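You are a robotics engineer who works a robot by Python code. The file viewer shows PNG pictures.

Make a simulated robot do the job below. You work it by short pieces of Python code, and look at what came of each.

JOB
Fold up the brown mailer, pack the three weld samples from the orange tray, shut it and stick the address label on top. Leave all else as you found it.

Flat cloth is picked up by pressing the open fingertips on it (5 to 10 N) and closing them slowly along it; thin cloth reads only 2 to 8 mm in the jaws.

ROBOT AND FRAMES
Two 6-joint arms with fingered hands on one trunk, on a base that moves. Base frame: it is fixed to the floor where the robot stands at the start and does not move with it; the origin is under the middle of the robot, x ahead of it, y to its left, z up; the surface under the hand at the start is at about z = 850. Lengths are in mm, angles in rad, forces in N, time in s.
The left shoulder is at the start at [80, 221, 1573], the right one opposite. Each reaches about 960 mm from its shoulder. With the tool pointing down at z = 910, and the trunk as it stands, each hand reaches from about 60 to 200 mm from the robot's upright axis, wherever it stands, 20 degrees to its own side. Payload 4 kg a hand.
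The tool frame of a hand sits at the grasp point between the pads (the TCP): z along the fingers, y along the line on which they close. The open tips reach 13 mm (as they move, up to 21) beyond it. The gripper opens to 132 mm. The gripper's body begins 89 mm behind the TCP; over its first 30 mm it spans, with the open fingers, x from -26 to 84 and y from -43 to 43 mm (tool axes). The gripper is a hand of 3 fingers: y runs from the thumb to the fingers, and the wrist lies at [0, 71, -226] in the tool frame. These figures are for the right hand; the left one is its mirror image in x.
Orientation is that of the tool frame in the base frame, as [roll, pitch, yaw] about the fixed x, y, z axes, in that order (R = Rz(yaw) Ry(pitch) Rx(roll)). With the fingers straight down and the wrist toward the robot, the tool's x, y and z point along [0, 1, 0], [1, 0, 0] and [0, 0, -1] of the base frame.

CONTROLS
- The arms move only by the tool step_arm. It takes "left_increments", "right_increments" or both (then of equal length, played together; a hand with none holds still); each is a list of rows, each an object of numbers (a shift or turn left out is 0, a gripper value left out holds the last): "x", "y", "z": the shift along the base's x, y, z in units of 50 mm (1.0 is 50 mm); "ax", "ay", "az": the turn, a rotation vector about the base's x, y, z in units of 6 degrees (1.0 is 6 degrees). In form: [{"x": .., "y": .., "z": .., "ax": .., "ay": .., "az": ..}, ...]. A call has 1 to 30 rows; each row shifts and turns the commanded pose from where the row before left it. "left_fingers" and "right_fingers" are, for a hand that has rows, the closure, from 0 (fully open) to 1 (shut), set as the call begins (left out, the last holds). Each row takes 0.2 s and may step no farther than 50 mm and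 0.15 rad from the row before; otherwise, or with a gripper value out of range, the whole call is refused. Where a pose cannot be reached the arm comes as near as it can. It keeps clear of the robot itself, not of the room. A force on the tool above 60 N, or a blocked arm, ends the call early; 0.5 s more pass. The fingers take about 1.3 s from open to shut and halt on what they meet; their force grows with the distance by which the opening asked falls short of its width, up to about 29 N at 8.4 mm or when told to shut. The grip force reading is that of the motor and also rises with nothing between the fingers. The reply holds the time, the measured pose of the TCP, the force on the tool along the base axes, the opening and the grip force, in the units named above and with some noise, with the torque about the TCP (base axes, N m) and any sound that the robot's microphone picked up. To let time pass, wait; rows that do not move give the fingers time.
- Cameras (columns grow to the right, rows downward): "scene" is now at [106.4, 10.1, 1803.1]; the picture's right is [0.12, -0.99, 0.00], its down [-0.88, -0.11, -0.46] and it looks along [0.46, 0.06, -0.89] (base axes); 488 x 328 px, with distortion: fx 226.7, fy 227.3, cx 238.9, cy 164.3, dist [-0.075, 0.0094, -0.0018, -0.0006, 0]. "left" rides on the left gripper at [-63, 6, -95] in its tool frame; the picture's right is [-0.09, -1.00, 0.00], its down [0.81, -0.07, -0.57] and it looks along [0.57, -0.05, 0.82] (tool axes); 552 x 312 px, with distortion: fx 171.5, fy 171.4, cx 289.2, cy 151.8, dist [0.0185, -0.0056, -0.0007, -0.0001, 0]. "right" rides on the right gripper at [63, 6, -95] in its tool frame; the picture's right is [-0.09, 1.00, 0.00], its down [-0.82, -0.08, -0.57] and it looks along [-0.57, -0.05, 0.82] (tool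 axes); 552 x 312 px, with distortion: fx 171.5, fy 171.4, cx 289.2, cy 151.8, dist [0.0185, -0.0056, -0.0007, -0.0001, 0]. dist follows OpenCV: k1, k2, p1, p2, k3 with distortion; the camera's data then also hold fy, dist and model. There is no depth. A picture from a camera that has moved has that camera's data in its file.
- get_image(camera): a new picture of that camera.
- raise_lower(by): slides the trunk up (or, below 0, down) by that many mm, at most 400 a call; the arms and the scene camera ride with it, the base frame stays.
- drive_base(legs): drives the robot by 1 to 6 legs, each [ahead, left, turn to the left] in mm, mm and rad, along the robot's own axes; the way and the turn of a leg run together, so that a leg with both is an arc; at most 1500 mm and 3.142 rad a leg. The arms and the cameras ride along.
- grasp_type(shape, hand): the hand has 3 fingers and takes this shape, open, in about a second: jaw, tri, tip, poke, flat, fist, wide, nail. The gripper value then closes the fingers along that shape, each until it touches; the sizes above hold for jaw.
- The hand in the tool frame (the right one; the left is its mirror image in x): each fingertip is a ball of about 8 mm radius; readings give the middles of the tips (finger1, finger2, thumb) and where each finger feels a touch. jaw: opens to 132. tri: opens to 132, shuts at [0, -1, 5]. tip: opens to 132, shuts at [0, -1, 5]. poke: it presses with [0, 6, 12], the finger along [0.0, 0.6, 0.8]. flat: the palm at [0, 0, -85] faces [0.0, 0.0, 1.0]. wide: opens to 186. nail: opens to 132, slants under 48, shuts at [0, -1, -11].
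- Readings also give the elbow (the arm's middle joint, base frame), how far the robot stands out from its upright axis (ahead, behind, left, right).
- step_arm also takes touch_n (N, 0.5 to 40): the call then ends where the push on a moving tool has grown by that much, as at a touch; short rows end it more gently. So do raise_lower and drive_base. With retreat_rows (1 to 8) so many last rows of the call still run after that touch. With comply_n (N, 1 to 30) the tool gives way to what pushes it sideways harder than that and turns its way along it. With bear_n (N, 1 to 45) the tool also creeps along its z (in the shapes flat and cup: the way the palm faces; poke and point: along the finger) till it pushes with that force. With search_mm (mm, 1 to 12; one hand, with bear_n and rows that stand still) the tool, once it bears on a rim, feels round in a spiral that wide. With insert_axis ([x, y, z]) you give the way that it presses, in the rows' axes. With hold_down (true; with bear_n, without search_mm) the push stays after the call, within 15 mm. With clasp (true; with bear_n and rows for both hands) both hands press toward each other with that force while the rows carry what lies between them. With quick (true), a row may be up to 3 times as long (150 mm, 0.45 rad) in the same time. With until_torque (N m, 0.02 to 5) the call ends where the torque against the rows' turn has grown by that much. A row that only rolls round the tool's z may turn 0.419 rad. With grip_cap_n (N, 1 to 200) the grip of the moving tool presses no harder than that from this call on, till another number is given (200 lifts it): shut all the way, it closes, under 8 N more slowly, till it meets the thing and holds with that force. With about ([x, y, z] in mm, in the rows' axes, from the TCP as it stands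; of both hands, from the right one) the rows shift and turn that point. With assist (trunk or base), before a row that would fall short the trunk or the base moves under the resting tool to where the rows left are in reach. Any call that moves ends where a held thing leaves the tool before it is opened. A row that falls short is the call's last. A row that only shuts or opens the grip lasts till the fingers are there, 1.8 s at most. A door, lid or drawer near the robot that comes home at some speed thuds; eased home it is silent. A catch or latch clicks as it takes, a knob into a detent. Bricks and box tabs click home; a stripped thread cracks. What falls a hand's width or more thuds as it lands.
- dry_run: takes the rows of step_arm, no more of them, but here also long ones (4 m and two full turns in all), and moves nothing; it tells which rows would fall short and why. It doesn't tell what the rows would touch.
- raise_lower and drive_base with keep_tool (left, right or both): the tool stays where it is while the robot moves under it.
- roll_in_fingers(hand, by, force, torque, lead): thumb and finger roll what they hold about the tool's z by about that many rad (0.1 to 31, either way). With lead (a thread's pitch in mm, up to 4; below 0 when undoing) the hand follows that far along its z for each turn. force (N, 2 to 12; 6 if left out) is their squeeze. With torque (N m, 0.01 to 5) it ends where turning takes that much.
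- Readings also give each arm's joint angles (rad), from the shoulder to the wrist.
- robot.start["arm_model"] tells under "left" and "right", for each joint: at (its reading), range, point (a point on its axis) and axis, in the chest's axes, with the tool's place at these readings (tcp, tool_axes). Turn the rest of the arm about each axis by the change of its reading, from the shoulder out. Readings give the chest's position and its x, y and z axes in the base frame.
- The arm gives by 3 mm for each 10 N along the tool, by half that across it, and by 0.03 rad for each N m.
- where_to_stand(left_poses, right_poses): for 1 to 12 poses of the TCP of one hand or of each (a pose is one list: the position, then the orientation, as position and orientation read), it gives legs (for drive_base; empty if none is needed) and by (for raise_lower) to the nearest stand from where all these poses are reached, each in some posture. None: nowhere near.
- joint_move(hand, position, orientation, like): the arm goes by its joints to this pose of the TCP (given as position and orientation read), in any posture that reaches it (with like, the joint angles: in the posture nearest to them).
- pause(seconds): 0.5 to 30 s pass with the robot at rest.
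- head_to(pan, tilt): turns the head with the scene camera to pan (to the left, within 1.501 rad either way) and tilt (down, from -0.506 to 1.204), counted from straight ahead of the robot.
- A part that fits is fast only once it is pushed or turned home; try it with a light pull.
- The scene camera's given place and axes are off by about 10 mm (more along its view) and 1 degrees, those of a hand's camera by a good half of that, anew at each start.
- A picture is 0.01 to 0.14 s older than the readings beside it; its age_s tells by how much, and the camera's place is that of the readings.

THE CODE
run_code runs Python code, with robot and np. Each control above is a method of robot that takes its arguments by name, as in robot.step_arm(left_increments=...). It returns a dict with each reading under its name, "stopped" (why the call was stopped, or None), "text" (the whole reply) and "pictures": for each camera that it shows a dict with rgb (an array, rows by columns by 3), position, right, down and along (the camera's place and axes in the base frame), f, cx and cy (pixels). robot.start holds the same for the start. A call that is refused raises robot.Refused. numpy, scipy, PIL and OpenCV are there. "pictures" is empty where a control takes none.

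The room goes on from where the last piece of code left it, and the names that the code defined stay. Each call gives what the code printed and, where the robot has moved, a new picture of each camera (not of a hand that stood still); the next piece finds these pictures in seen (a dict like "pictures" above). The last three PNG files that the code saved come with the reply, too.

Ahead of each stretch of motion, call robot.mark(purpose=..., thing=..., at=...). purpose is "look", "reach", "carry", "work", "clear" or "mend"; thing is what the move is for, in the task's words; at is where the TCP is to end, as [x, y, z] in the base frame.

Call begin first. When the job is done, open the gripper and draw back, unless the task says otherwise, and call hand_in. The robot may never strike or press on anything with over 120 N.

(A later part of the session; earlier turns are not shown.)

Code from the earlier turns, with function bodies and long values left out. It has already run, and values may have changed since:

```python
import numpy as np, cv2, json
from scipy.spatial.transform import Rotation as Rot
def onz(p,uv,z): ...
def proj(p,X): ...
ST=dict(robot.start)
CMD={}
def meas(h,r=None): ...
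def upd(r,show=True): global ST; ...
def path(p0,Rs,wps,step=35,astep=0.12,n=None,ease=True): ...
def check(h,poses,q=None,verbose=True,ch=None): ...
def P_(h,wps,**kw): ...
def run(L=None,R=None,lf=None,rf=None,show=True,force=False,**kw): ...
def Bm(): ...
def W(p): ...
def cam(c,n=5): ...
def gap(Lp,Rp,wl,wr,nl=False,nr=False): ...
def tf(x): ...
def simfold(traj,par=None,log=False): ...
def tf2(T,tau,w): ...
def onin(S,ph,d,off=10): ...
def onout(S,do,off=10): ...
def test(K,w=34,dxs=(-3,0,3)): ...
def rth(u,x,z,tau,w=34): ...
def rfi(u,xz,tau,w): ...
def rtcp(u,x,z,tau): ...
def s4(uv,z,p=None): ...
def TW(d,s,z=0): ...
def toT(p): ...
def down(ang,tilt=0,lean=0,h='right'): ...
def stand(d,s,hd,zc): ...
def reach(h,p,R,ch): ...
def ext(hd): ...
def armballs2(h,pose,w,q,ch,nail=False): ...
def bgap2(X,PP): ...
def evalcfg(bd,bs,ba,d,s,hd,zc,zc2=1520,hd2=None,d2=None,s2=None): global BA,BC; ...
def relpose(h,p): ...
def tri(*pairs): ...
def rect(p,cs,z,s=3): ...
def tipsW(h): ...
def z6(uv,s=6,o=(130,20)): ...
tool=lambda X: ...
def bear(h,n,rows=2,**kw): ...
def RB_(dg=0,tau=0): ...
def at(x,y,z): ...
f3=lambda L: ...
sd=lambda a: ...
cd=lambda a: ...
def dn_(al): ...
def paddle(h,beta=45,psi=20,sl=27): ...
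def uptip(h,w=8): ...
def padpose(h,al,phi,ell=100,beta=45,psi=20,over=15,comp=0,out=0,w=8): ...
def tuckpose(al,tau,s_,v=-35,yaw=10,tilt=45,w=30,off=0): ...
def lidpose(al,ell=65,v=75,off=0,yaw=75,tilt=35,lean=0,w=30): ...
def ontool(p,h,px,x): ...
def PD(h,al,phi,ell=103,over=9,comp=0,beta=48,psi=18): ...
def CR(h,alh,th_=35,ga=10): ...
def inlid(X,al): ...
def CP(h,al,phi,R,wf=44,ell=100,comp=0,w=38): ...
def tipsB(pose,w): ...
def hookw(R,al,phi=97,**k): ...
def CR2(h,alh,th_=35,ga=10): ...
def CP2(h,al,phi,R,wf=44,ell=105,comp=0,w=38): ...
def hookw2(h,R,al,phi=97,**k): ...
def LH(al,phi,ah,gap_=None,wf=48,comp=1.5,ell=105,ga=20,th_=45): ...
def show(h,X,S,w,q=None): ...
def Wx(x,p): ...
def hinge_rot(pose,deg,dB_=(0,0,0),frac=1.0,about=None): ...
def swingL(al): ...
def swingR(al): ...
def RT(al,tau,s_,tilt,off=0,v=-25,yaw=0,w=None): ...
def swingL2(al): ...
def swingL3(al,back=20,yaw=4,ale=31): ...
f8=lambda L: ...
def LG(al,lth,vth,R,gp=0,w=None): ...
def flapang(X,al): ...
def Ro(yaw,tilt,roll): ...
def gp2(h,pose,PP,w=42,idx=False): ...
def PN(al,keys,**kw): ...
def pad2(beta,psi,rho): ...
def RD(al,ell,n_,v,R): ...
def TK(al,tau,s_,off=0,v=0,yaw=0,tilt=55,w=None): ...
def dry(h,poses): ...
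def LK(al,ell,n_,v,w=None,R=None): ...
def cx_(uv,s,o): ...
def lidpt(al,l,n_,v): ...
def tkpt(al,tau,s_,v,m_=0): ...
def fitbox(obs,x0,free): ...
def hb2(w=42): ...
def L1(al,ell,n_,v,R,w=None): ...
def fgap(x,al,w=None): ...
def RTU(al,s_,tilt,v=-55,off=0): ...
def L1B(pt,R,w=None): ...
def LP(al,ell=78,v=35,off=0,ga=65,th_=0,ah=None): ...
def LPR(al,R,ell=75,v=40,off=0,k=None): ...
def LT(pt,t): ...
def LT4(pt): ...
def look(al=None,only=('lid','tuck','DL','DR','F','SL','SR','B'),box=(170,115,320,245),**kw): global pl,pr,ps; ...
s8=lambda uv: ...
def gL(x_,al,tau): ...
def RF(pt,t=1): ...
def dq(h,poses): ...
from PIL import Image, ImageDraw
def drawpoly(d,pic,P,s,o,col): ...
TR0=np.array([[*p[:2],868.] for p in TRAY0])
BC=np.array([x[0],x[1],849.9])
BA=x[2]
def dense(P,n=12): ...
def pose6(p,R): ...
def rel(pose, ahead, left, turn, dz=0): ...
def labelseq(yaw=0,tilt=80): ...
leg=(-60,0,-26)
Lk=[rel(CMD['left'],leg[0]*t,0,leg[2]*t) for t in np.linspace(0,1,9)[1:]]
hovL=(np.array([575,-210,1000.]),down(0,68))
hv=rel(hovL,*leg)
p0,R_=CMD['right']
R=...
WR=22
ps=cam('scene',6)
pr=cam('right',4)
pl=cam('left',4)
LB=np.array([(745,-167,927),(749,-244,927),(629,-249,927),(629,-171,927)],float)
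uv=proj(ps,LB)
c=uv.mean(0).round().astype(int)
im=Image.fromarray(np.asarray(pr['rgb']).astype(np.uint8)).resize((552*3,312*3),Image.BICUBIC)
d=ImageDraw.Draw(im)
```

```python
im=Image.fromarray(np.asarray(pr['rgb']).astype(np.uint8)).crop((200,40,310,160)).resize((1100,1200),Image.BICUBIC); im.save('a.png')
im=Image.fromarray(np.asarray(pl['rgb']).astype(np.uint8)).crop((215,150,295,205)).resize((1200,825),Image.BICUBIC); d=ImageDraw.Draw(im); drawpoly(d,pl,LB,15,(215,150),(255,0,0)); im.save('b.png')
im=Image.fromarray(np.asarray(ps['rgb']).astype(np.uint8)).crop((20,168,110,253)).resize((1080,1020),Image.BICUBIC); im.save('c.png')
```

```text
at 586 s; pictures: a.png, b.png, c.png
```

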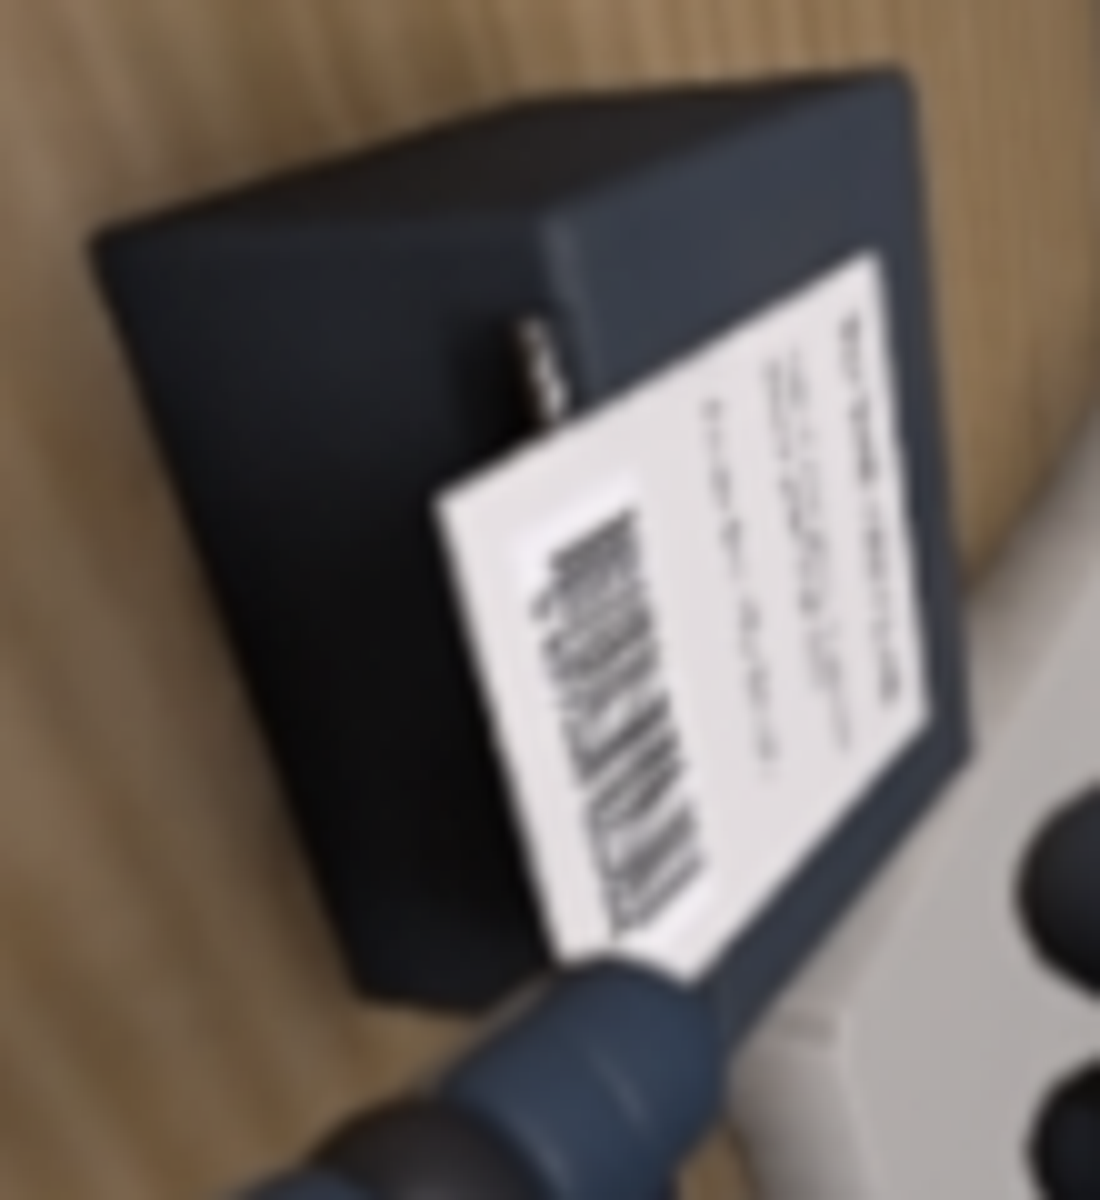

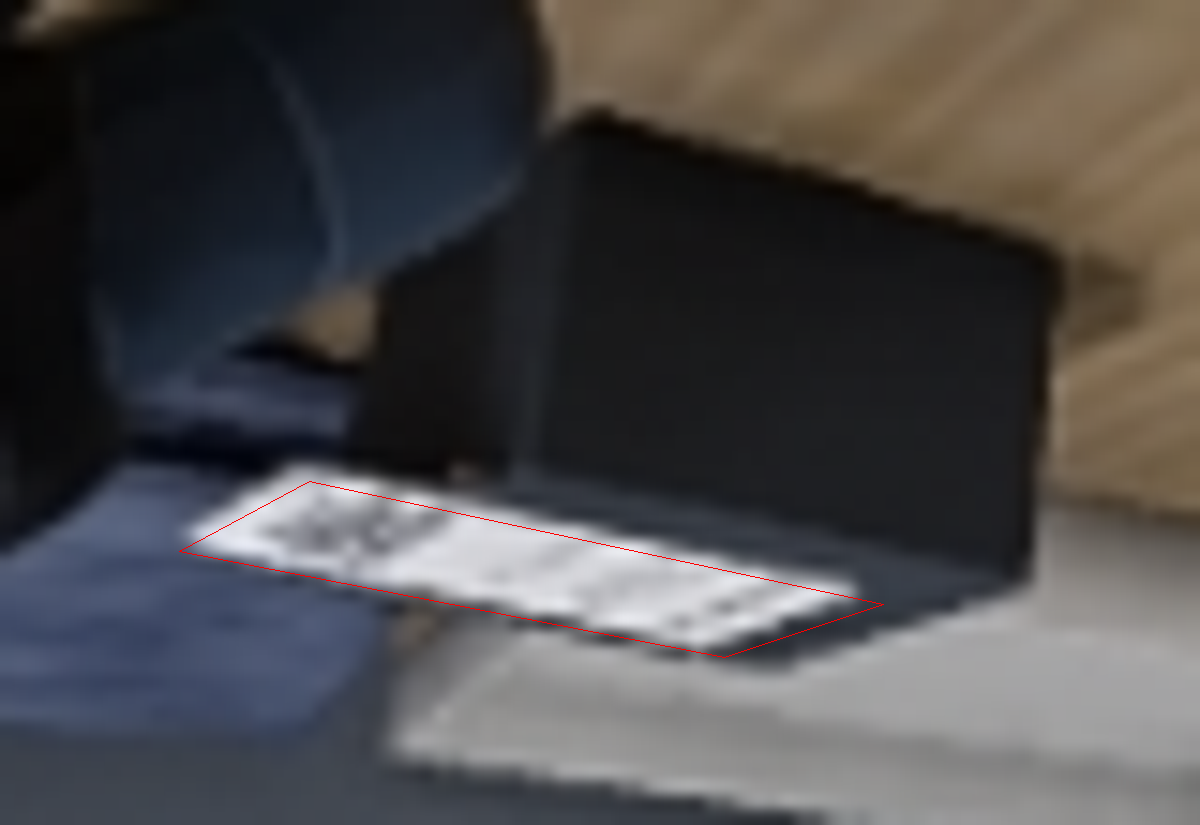

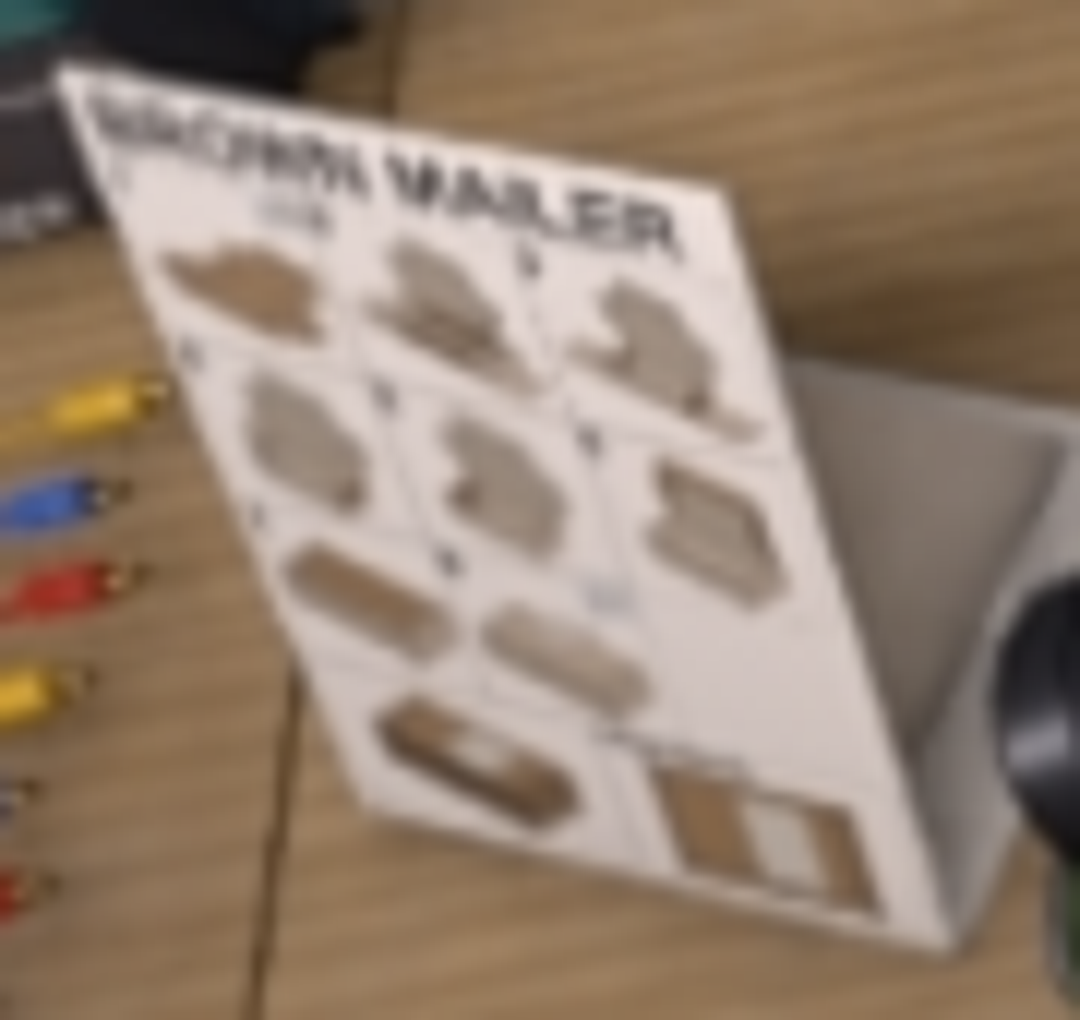

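```python
o=np.array([200,40]); os_=c-35
cr={'nl':((437,497),(402,688)),'fl':((874,248),(327,352)),'fr':((932,718),(570,318))}
for k,(a_,b_) in cr.items():
    print(k,tri((pr,cx_(a_,10,o)),(ps,cx_(b_,14,os_))),onz(pr,cx_(a_,10,o),926).round(1))
print('disp bottom',onz(pr,cx_((90,240),10,o),850),onz(pr,cx_((362,995),10,o),850))
print('disp top corner',tri((pr,cx_((552,215),10,o)),(ps,cx_((310,598),14,os_))),'bar',tri((pr,cx_((522,320),10,o)),(ps,cx_((352,608),14,os_))))
# rectified lid from the left camera and scene, contrast stretched
import cv2
def rect(pic,z=69,s=4):
    us=np.arange(85,-85,-1/s); vs=np.arange(125,-125,-1/s); U,V=np.meshgrid(us,vs,indexing='ij')
    P=W(np.stack([U.ravel(),V.ravel(),np.full(U.size,z)],1)); uv=proj(pic,P).reshape(*U.shape,2).astype(np.float32)
    return cv2.remap(np.asarray(pic['rgb']).astype(np.float32),uv[...,0],uv[...,1],cv2.INTER_CUBIC)
for nm,pic in (('a.png',pl),('b.png',ps)):
    I=rect(pic); m=np.median(I[200:500,300:700].reshape(-1,3),0); Image.fromarray(np.clip((I-m)*3+140,0,255).astype(np.uint8)).save(nm)
```

```text
nl (array([ 626.4, -169.4,  927.1]), [0.0, 0.0]) [[ 627.7 -169.8  926. ]]
fl (array([ 747.4, -166.3,  924.3]), [0.2, 0.2]) [[ 743.8 -165.9  926. ]]
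fr (array([ 749.9, -244.5,  926.2]), [0.1, 0.1]) [[ 750.5 -244.6  926. ]]
disp bottom [[ 664.6 -149.6  850. ]] [[ 669.5 -267.9  850. ]]
disp top corner (array([ 660.6, -147.7,  924.8]), [0.5, 0.5]) bar (array([ 658.7, -159.4,  919.2]), [0.7, 0.7])
Traceback (most recent call last):
  File "code416", line 14, in <module>
    I=rect(pic); m=np.median(I[200:500,300:700].reshape(-1,3),0); Image.fromarray(np.clip((I-m)*3+140,0,255).astype(np.uint8)).save(nm)
  File "code416", line 11, in rect
    P=W(np.stack([U.ravel(),V.ravel(),np.full(U.size,z)],1)); uv=proj(pic,P).reshape(*U.shape,2).astype(np.float32)
  File "code9", line 4, in W
    def W(p): return BC+Bm()@np.array(p,float)
                        ~~~~^~~~~~~~~~~~~~~~~~
ValueError: matmul: Input operand 1 has a mismatch in its core dimension 0, with gufunc signature (n?,k),(k,m?)->(n?,m?) (size 680000 is different from 3)
at 586 s; pictures: none, as the robot has not moved
```

```python
def rect(pic,z=69,s=4):
    us=np.arange(85,-85,-1/s); vs=np.arange(125,-125,-1/s); U,V=np.meshgrid(us,vs,indexing='ij')
    P=BC+np.stack([U.ravel(),V.ravel(),np.full(U.size,z)],1)@Bm().T; uv=proj(pic,P).reshape(*U.shape,2).astype(np.float32)
    return cv2.remap(np.asarray(pic['rgb']).astype(np.float32),uv[...,0],uv[...,1],cv2.INTER_CUBIC)
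for nm,pic in (('a.png',pl),('b.png',ps)):
    I=rect(pic); m=np.median(I[200:500,300:700].reshape(-1,3),0); Image.fromarray(np.clip((I-m)*3+140,0,255).astype(np.uint8)).save(nm)
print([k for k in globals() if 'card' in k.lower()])
```

```text
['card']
at 586 s; pictures: a.png, b.png
```

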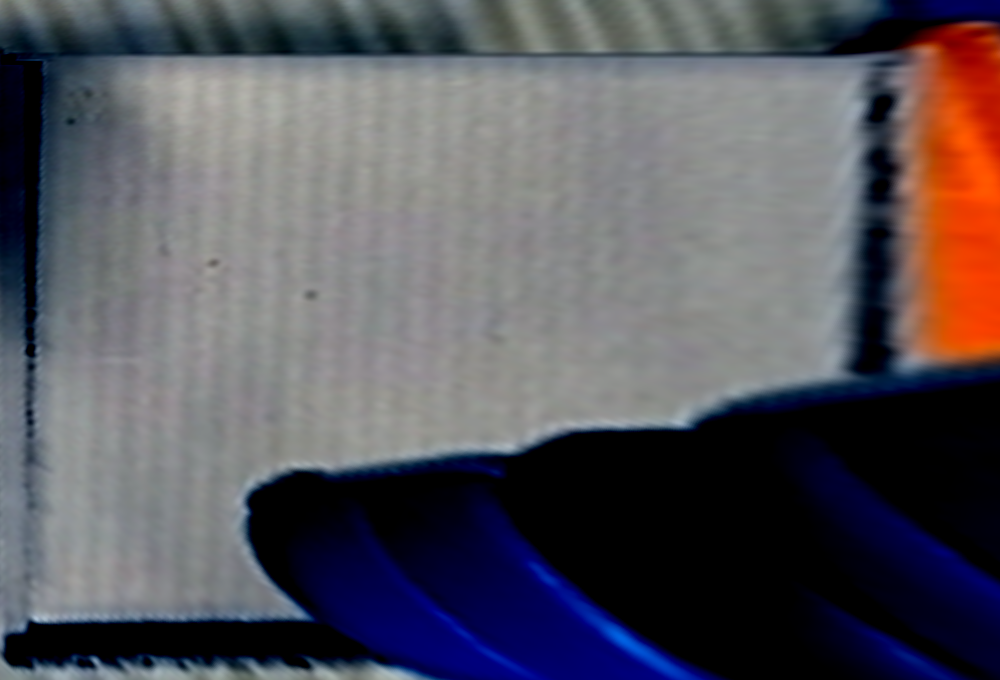

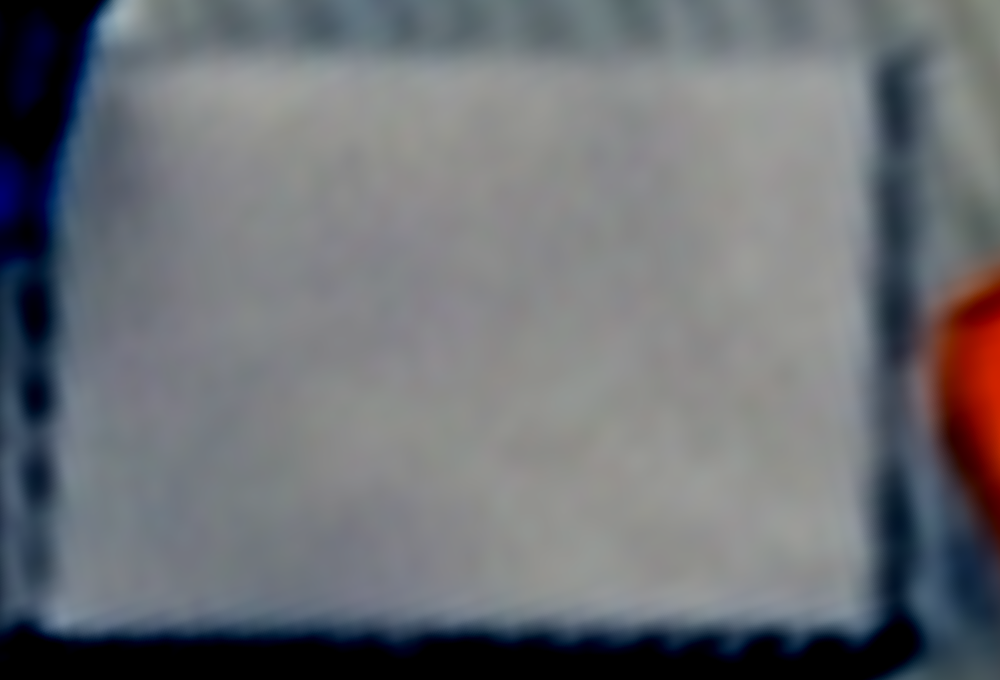

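```python
bx,by_,bh=ST['robot x, y, heading']
LY=1.7; eL=np.array([cd(LY),sd(LY),0]); near=np.array([628.5,-209.5,926.3])
for tilt in (80,86,92):
    Rg=down(LY,tilt); pin=near+eL*12; pg=pin-Rg@np.array([0,0,4.5]); pre=pg-eL*28
    Rp=down(BA,72)
    pp=P_('right',[(pre-eL*10+[0,0,15],Rg),(pre,Rg),(pg,Rg),(pg+[-10,0,50],down(LY,tilt-5)),(W([-55,-10,160]),Rp),(W([-47,-10,113]),Rp),(W([-110,-10,113]),Rp)],step=45,astep=0.2)
    c_=check('right',pp,verbose=False); print(tilt,len(pp),c_[1],round(c_[2],2),dq('right',pp)[:200])
FL=np.diag([-1.,-1,1])
for yaw in (-40,-18,0):
  for tilt in (0,10,20):
    Rl=down(yaw,tilt,h='left')@FL
    pp=P_('left',[(W([55,120,160]),Rl),(W([45,-10,120]),Rl),(W([45,-10,84]),Rl),(W([-45,-10,84]),Rl)],step=45,astep=0.2); c_=check('left',pp,verbose=False)
    print(yaw,tilt,len(pp),c_[1],round(c_[2],2),np.round(c_[0][-1],2),dq('left',pp[:30])[:120],'turn',np.degrees(Rot.from_matrix(Rl@CMD['left'][1].T).magnitude()).round())
```

```text
80 14 [] 0.63 every row is in reach
86 14 [] 0.61 every row is in reach
92 15 [] 0.6 every row is in reach
-40 0 13 [(1, np.float64(26.3)), (2, np.float64(70.5)), (3, np.float64(111.1)), (4, np.float64(149.1)), (5, np.float64(185.2)), (6, np.float64(218.0)), (7, np.float64(217.3)), (8, np.float64(218.7)), (9, np.float64(223.4)), (10, np.float64(237.9)), (11, np.float64(215.5)), (12, np.float64(194.1))] 0.0 [-0.2  0.4  1.2  0.5 -1.1 -3. ] left hand would fall short: row 2, 3, 4, 5, 6, 7, 8, 9, 10, 11, 12, 13 (row 2: joint 6 at its end (1 is at the shoulder) turn 76.0
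-40 10 13 [(1, np.float64(33.1)), (2, np.float64(82.1)), (3, np.float64(126.7)), (4, np.float64(167.7)), (5, np.float64(205.7)), (6, np.float64(236.8)), (7, np.float64(237.4)), (8, np.float64(240.4)), (9, np.float64(247.3)), (10, np.float64(266.1)), (11, np.float64(243.3)), (12, np.float64(221.7))] 0.0 [-0.1  0.3  1.3  0.6 -1.  -3. ] left hand would fall short: row 2, 3, 4, 5, 6, 7, 8, 9, 10, 11, 12, 13 (row 2: joint 6 at its end (1 is at the shoulder) turn 75.0
-40 20 13 [(1, np.float64(40.2)), (2, np.float64(94.9)), (3, np.float64(144.7)), (4, np.float64(189.3)), (5, np.float64(229.7)), (6, np.float64(261.4)), (7, np.float64(263.9)), (8, np.float64(269.3)), (9, np.float64(279.3)), (10, np.float64(305.0)), (11, np.float64(281.8)), (12, np.float64(260.7))] 0.0 [-0.1  0.3  1.3  0.8 -0.9 -3. ] left hand would fall short: row 2, 3, 4, 5, 6, 7, 8, 9, 10, 11, 12, 13 (row 2: joint 6 at its end (1 is at the shoulder) turn 74.0
-18 0 11 [(1, np.float64(16.0)), (2, np.float64(57.6)), (3, np.float64(97.5)), (4, np.float64(136.1)), (5, np.float64(132.7)), (6, np.float64(127.9)), (7, np.float64(124.9)), (8, np.float64(131.8)), (9, np.float64(108.3)), (10, np.float64(84.2))] 0.0 [-0.2  0.3  1.3  0.2 -0.9 -3. ] left hand would fall short: row 2, 3, 4, 5, 6, 7, 8, 9, 10, 11 (row 2: joint 6 at its end (1 is at the shoulder); short  turn 57.0
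-18 10 11 [(1, np.float64(22.1)), (2, np.float64(69.0)), (3, np.float64(114.1)), (4, np.float64(157.5)), (5, np.float64(151.0)), (6, np.float64(146.0)), (7, np.float64(143.2)), (8, np.float64(153.9)), (9, np.float64(127.0)), (10, np.float64(98.3))] 0.0 [-0.2  0.2  1.4  0.2 -0.8 -3. ] left hand would fall short: row 2, 3, 4, 5, 6, 7, 8, 9, 10, 11 (row 2: joint 6 at its end (1 is at the shoulder); short  turn 56.0
-18 20 11 [(1, np.float64(27.9)), (2, np.float64(82.0)), (3, np.float64(135.3)), (4, np.float64(186.0)), (5, np.float64(180.6)), (6, np.float64(175.6)), (7, np.float64(173.5)), (8, np.float64(192.0)), (9, np.float64(161.2)), (10, np.float64(125.4))] 0.0 [-0.2  0.1  1.5  0.4 -0.6 -3. ] left hand would fall short: row 2, 3, 4, 5, 6, 7, 8, 9, 10, 11 (row 2: joint 6 at its end (1 is at the shoulder); short  turn 56.0
0 0 10 [(2, np.float64(29.9)), (3, np.float64(60.7)), (4, np.float64(51.1)), (5, np.float64(42.4)), (6, np.float64(34.2)), (7, np.float64(31.9)), (8, np.float64(8.8))] 0.0 [-0.3  0.3  1.3 -0.1 -0.9 -2.9] left hand would fall short: row 3, 4, 5, 6, 7, 8 (row 3: joint 6 at its end (1 is at the shoulder); short by 16.0 mm and turn 43.0
0 10 10 [(2, np.float64(34.6)), (3, np.float64(67.6)), (4, np.float64(55.6)), (5, np.float64(44.9)), (6, np.float64(35.0)), (7, np.float64(32.0)), (8, np.float64(2.6))] 0.0 [-0.3  0.2  1.4 -0.2 -0.8 -2.9] left hand would fall short: row 3, 4, 5, 6, 7, 8 (row 3: joint 6 at its end (1 is at the shoulder); short by 18.0 mm and turn 43.0
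0 20 10 [(2, np.float64(37.7)), (3, np.float64(82.7)), (4, np.float64(65.9)), (5, np.float64(51.0)), (6, np.float64(37.2)), (7, np.float64(33.9))] 0.0 [-0.3  0.1  1.5 -0.3 -0.6 -2.8] left hand would fall short: row 3, 4, 5, 6, 7, 8 (row 3: joint 6 at its end (1 is at the shoulder); short by 17.0 mm and turn 44.0
at 586 s; pictures: scene
```

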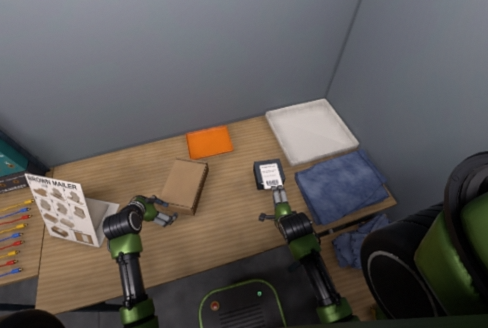

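```python
Rp=down(BA,72)
for yaw in (15,30,50,72):
  for tilt in (0,):
    Rl=down(yaw,tilt,h='left')@FL
    pp=P_('left',[(W([60,125,160]),Rl),(W([45,-10,120]),Rl),(W([45,-10,84]),Rl),(W([45,-30,84]),Rl),(W([-45,-30,84]),Rl),(W([-45,10,84]),Rl)],step=45,astep=0.2); c_=check('left',pp,verbose=False)
    print(yaw,tilt,len(pp),c_[1],round(c_[2],2),np.round(c_[0][-1],2),dq('left',pp[:30])[:120],'turn',np.degrees(Rot.from_matrix(Rl@CMD['left'][1].T).magnitude()).round(),gap([(W([42,-10,92]),Rl)],[(W([-45,-10,113]),Rp)],14,8))
```

```text
15 0 11 [] 0.03 [-0.3  0.2  1.4 -0.3 -1.  -2.6] every row is in reach turn 34.0 [30]
30 0 10 [] 0.34 [-0.4  0.3  1.3 -0.5 -1.1 -2.3] every row is in reach turn 30.0 [24]
50 0 11 [] 0.51 [-0.4  0.3  1.2 -0.6 -1.3 -1.9] every row is in reach turn 35.0 [21]
72 0 12 [] 0.4 [-0.4  0.4  1.1 -0.7 -1.5 -1.6] every row is in reach turn 50.0 [22]
at 586 s; pictures: scene
```

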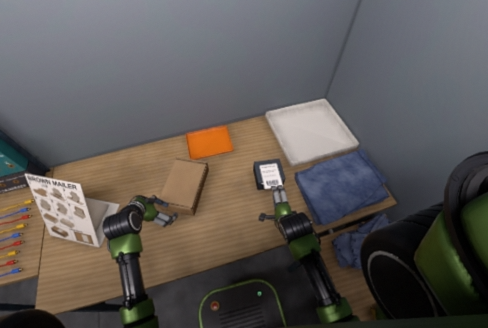

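```python
Rg=down(LY,88); pin=near+eL*12; pg=pin-Rg@np.array([0,0,4.5]); pre=pg-eL*27
R=P_('right',[(pre-eL*22+[0,0,14],down(LY,86)),(pre,Rg)],n=6)
robot.mark(purpose='reach',thing='address label',at=pg.tolist())
r=run(R=R)
pr2=cam('right',4)
LB=np.array([near+eL*a+np.array([-eL[1],eL[0],0])*b for a,b in [(120,40),(120,-40),(0,-40),(0,40)]])
im=Image.fromarray(np.asarray(pr2['rgb']).astype(np.uint8)).crop((200,20,380,220)).resize((1080,1200),Image.BICUBIC); d=ImageDraw.Draw(im); drawpoly(d,pr2,dense(LB),6,(200,20),(255,0,0)); im.save('a.png')
print(tipsW(meas('right'),21.3).round(1))
```

```text
t=588.9 stop=None
 l p=[549.0, 200.4, 992.9] F=[0.2, 0.9, 0.7] T=[0.01, 0.0, 0.0] w=42.1 g=0.1
 r p=[609.8, -208.1, 926.9] F=[-0.1, -0.3, -0.1] T=[-0.02, -0.02, -0.02] w=21.3 g=0.1
  right joints allow a turn about the tool's z of: [0.0, 0.0]
   right off [0.8 2.  0.4] rot [-0.1  0.2 -0.1]
Traceback (most recent call last):
  File "code420", line 8, in <module>
    print(tipsW(meas('right'),21.3).round(1))
          ~~~~~^^^^^^^^^^^^^^^^^^^^
TypeError: tipsW() takes 1 positional argument but 2 were given
at 589 s; pictures: scene, right, a.png
```

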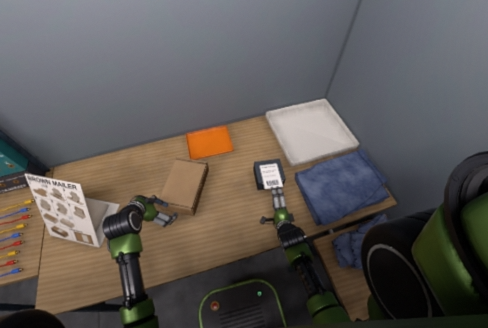

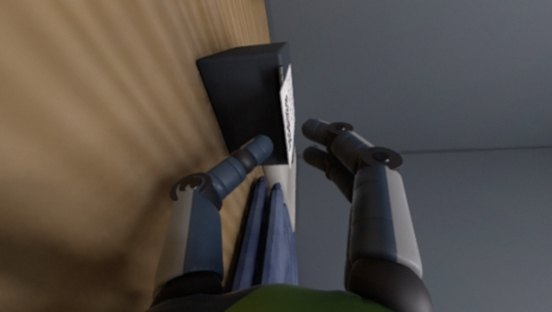

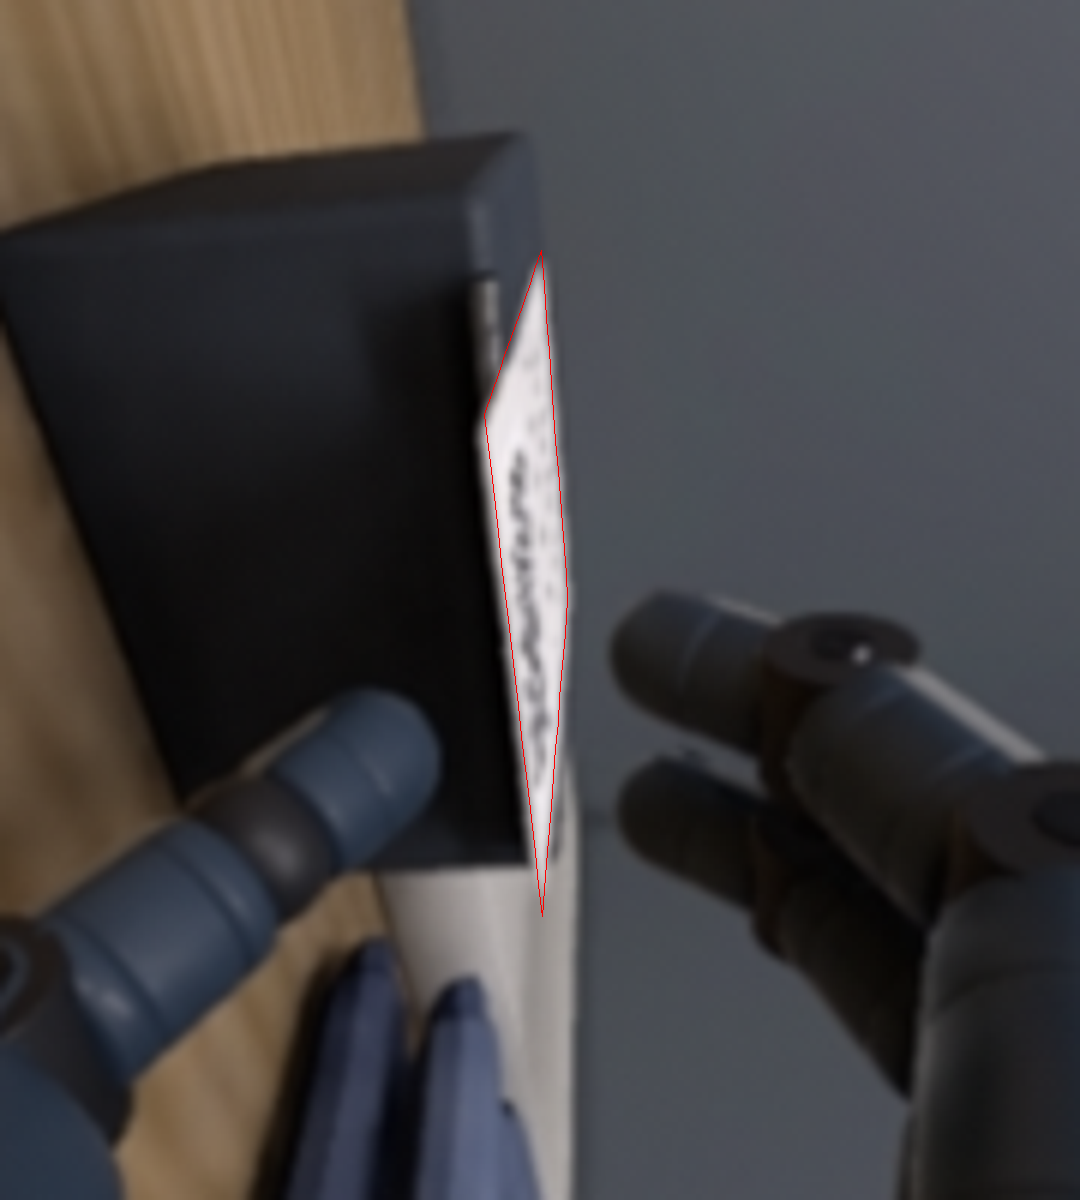

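```python
print(tri((pr,cx_((437,497),10,o)),(pr2,cx_((480,435),6,np.array([200,20])))),tri((pr,cx_((874,248),10,o)),(pr2,cx_((541,258),6,np.array([200,20])))),tri((pr,cx_((932,718),10,o)),(pr2,cx_((570,597),6,np.array([200,20])))))
print(ST['right_joint angles'])
pg2=pg+[-0.5,0.5,-0.6]
R=[(pre+(pg2-pre)*t,Rg) for t in (0.3,0.62,0.87,1)]
print(dq('right',R))
r=run(R=R)
pr3=cam('right',4)
im=Image.fromarray(np.asarray(pr3['rgb']).astype(np.uint8)).crop((200,20,380,220)).resize((1080,1200),Image.BICUBIC); d=ImageDraw.Draw(im); drawpoly(d,pr3,dense(LB),6,(200,20),(255,0,0)); im.save('a.png')
```

```text
(array([ 628.3, -171.1,  925.4]), [1.1, 1.1]) (array([ 742.8, -166.4,  926.5]), [0.6, 0.6]) (array([ 747.7, -244.1,  927.2]), [0.6, 0.6])
[0.023, -0.456, 0.0, 1.623, -0.183, -0.34, 0.227]
every row is in reach
t=590.2 stop=None
 l p=[549.1, 200.4, 992.8] F=[-0.2, -0.4, -0.1] T=[-0.03, -0.01, 0.0] w=42.1 g=0.0
 r p=[636.2, -208.7, 924.9] F=[-0.1, 0.6, 0.4] T=[-0.01, 0.0, 0.0] w=21.3 g=0.1
  right joints allow a turn about the tool's z of: [0.0, 0.0]
   right off [ 0.7  0.1 -1. ] rot [-0.1  0.4 -0.1]
at 590 s; pictures: scene, right, a.png
```

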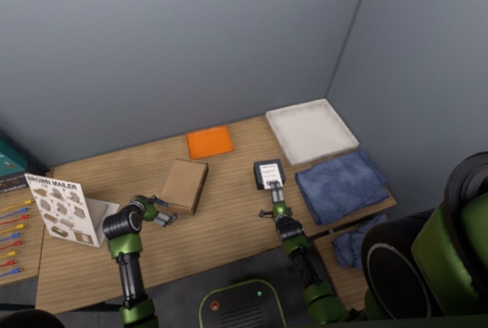

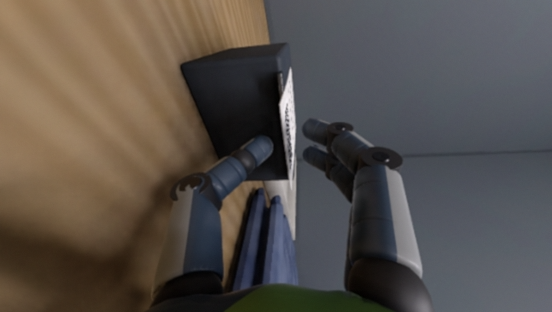

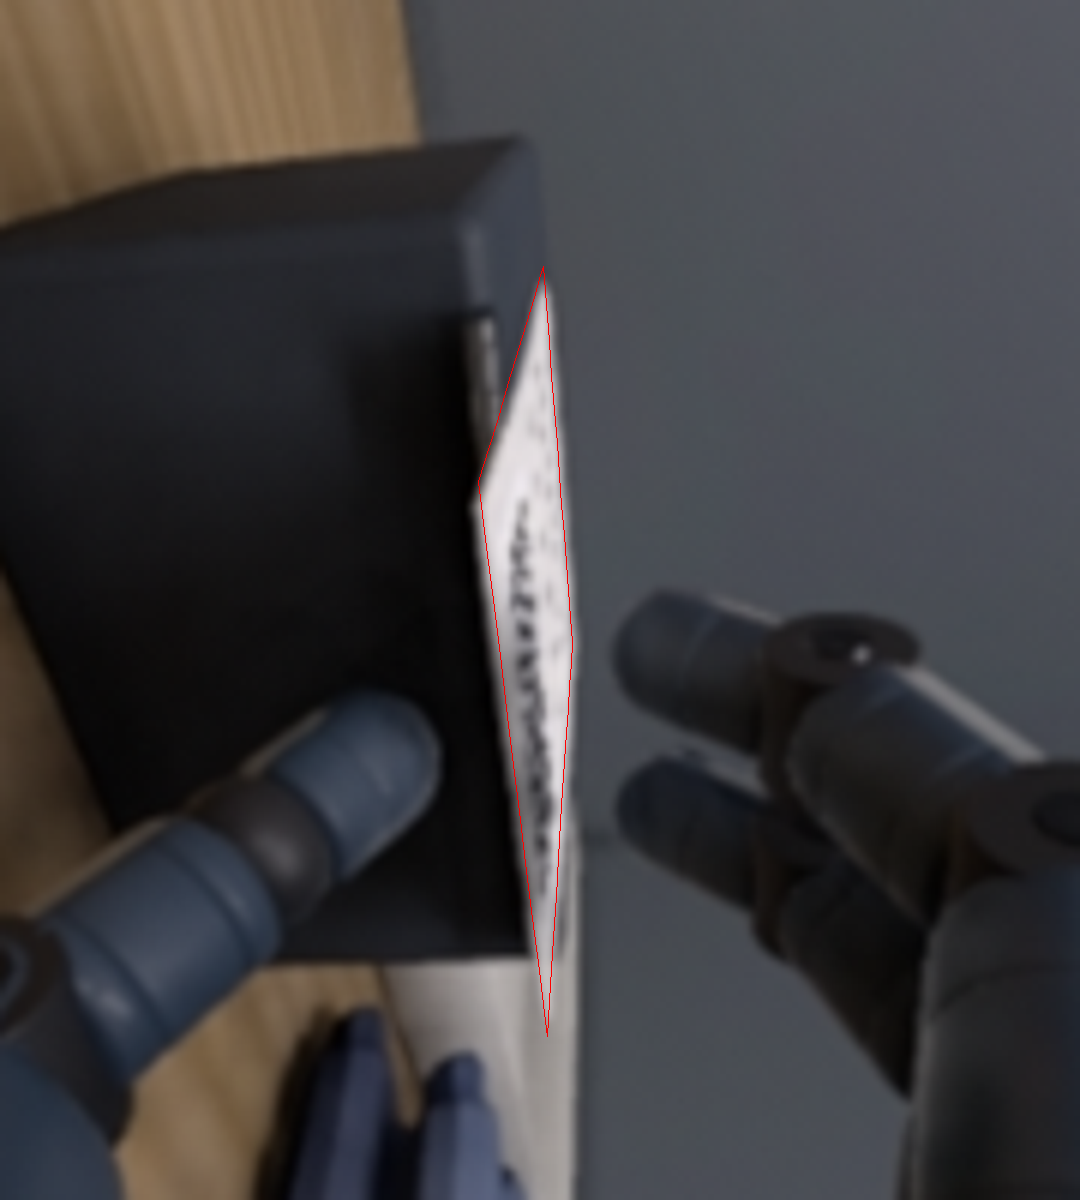

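```python
p,R_=CMD['right']
r=run(R=[(p,R_)]*2,rf=1.0,grip_cap_n=10)
print(ST['right_fingertips'])
pr3=cam('right',4)
im=Image.fromarray(np.asarray(pr3['rgb']).astype(np.uint8)).crop((200,20,380,220)).resize((1080,1200),Image.BICUBIC); d=ImageDraw.Draw(im); drawpoly(d,pr3,dense(LB),6,(200,20),(255,0,0)); im.save('a.png')
```

```text
t=592.4 stop=None
 l p=[549.3, 200.5, 992.8] F=[0.2, 0.1, 1.8] T=[-0.03, 0.02, 0.0] w=42.1 g=0.0
 r p=[637.3, -207.7, 926.4] F=[2.2, 1.5, 0.9] T=[0.01, 0.0, 0.03] w=0.1 g=9.6
  left_mean force: [-0.1, -0.08, 0.07]
  right_mean force: [0.27, 0.08, 0.31]
  right_touch: [[11.4, 1.3, 6.4], [-11.8, 1.5, 5.7], [0.3, -0.8, 4.7]]
  right joints allow a turn about the tool's z of: [0.0, 0.0]
   right off [1.8 1.1 0.5] rot [-0.1  0.2 -0.1]
[[12.0, 7.5, 5.9], [-11.7, 7.4, 5.4], [-0.7, -5.3, 4.3]]
at 592 s; pictures: scene, right, a.png
```

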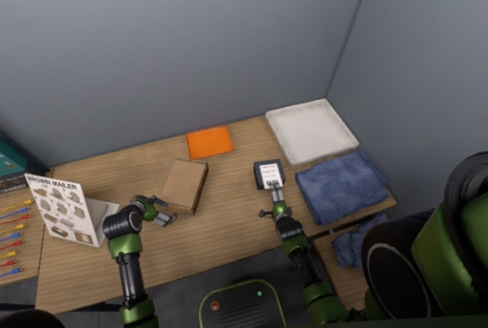

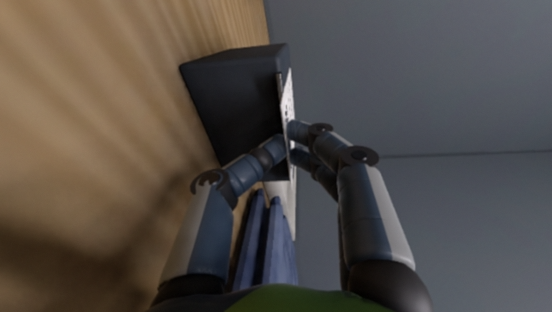

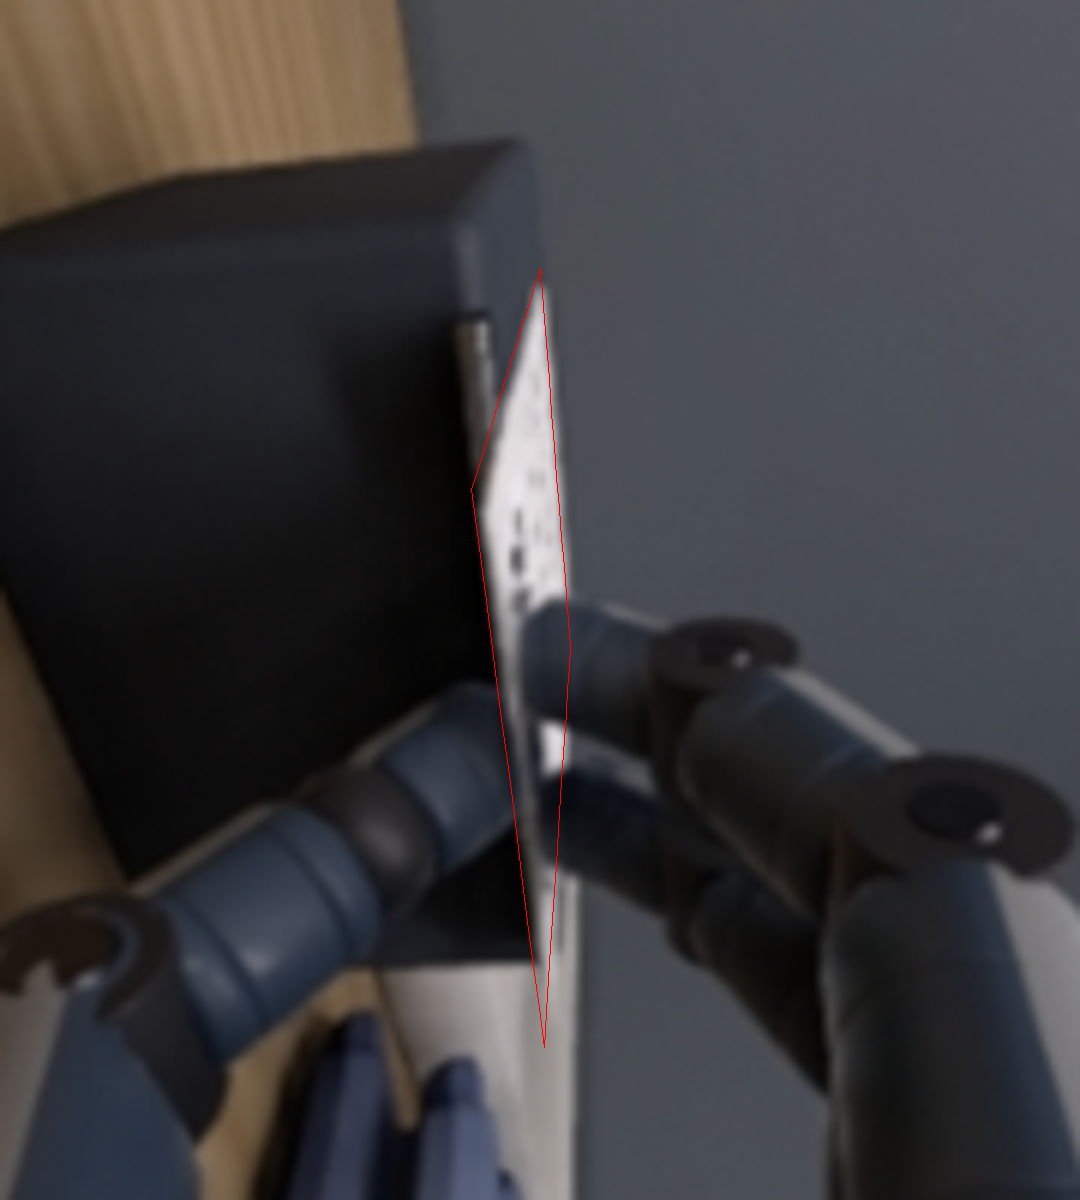

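```python
p,R_=CMD['right']
R=[(p-eL*a+[0,0,b],R_) for a,b in [(1,2),(2,6),(4,11),(6,17),(8,24),(10,30)]]
robot.mark(purpose='carry',thing='address label',at=R[-1][0].tolist())
r=run(R=R,touch_n=7)
print(ST['right_fingertips'],r.get('heard'))
pr3=cam('right',4); pl=cam('left',4); ps=cam('scene',4)
im=Image.fromarray(np.asarray(pr3['rgb']).astype(np.uint8)).crop((160,20,380,220)).resize((1320,1200),Image.BICUBIC); im.save('a.png')
im=Image.fromarray(np.asarray(pl['rgb']).astype(np.uint8)).crop((200,150,295,215)).resize((1425,975),Image.BICUBIC); im.save('b.png')
```

```text
t=594.4 stop=None
 l p=[549.0, 200.4, 992.9] F=[0.1, 0.1, 0.4] T=[0.02, 0.02, 0.0] w=42.1 g=0.1
 r p=[626.2, -209.9, 953.6] F=[-0.8, 0.3, -0.4] T=[0.0, 0.01, -0.02] w=0.1 g=10.3
  right_touch: [[11.7, 0.3, 4.4], [-12.2, 1.2, 3.7], [0.6, -0.1, 3.3]]
  right joints allow a turn about the tool's z of: [0.698, -2.793]
   right off [ 0.7 -0.8 -2.3] rot [-0.1  0.3 -0. ]
[[12.5, 6.2, 6.4], [-11.7, 7.4, 5.4], [-0.7, -5.3, 4.3]] None
at 594 s; pictures: scene, right, a.png, b.png
```

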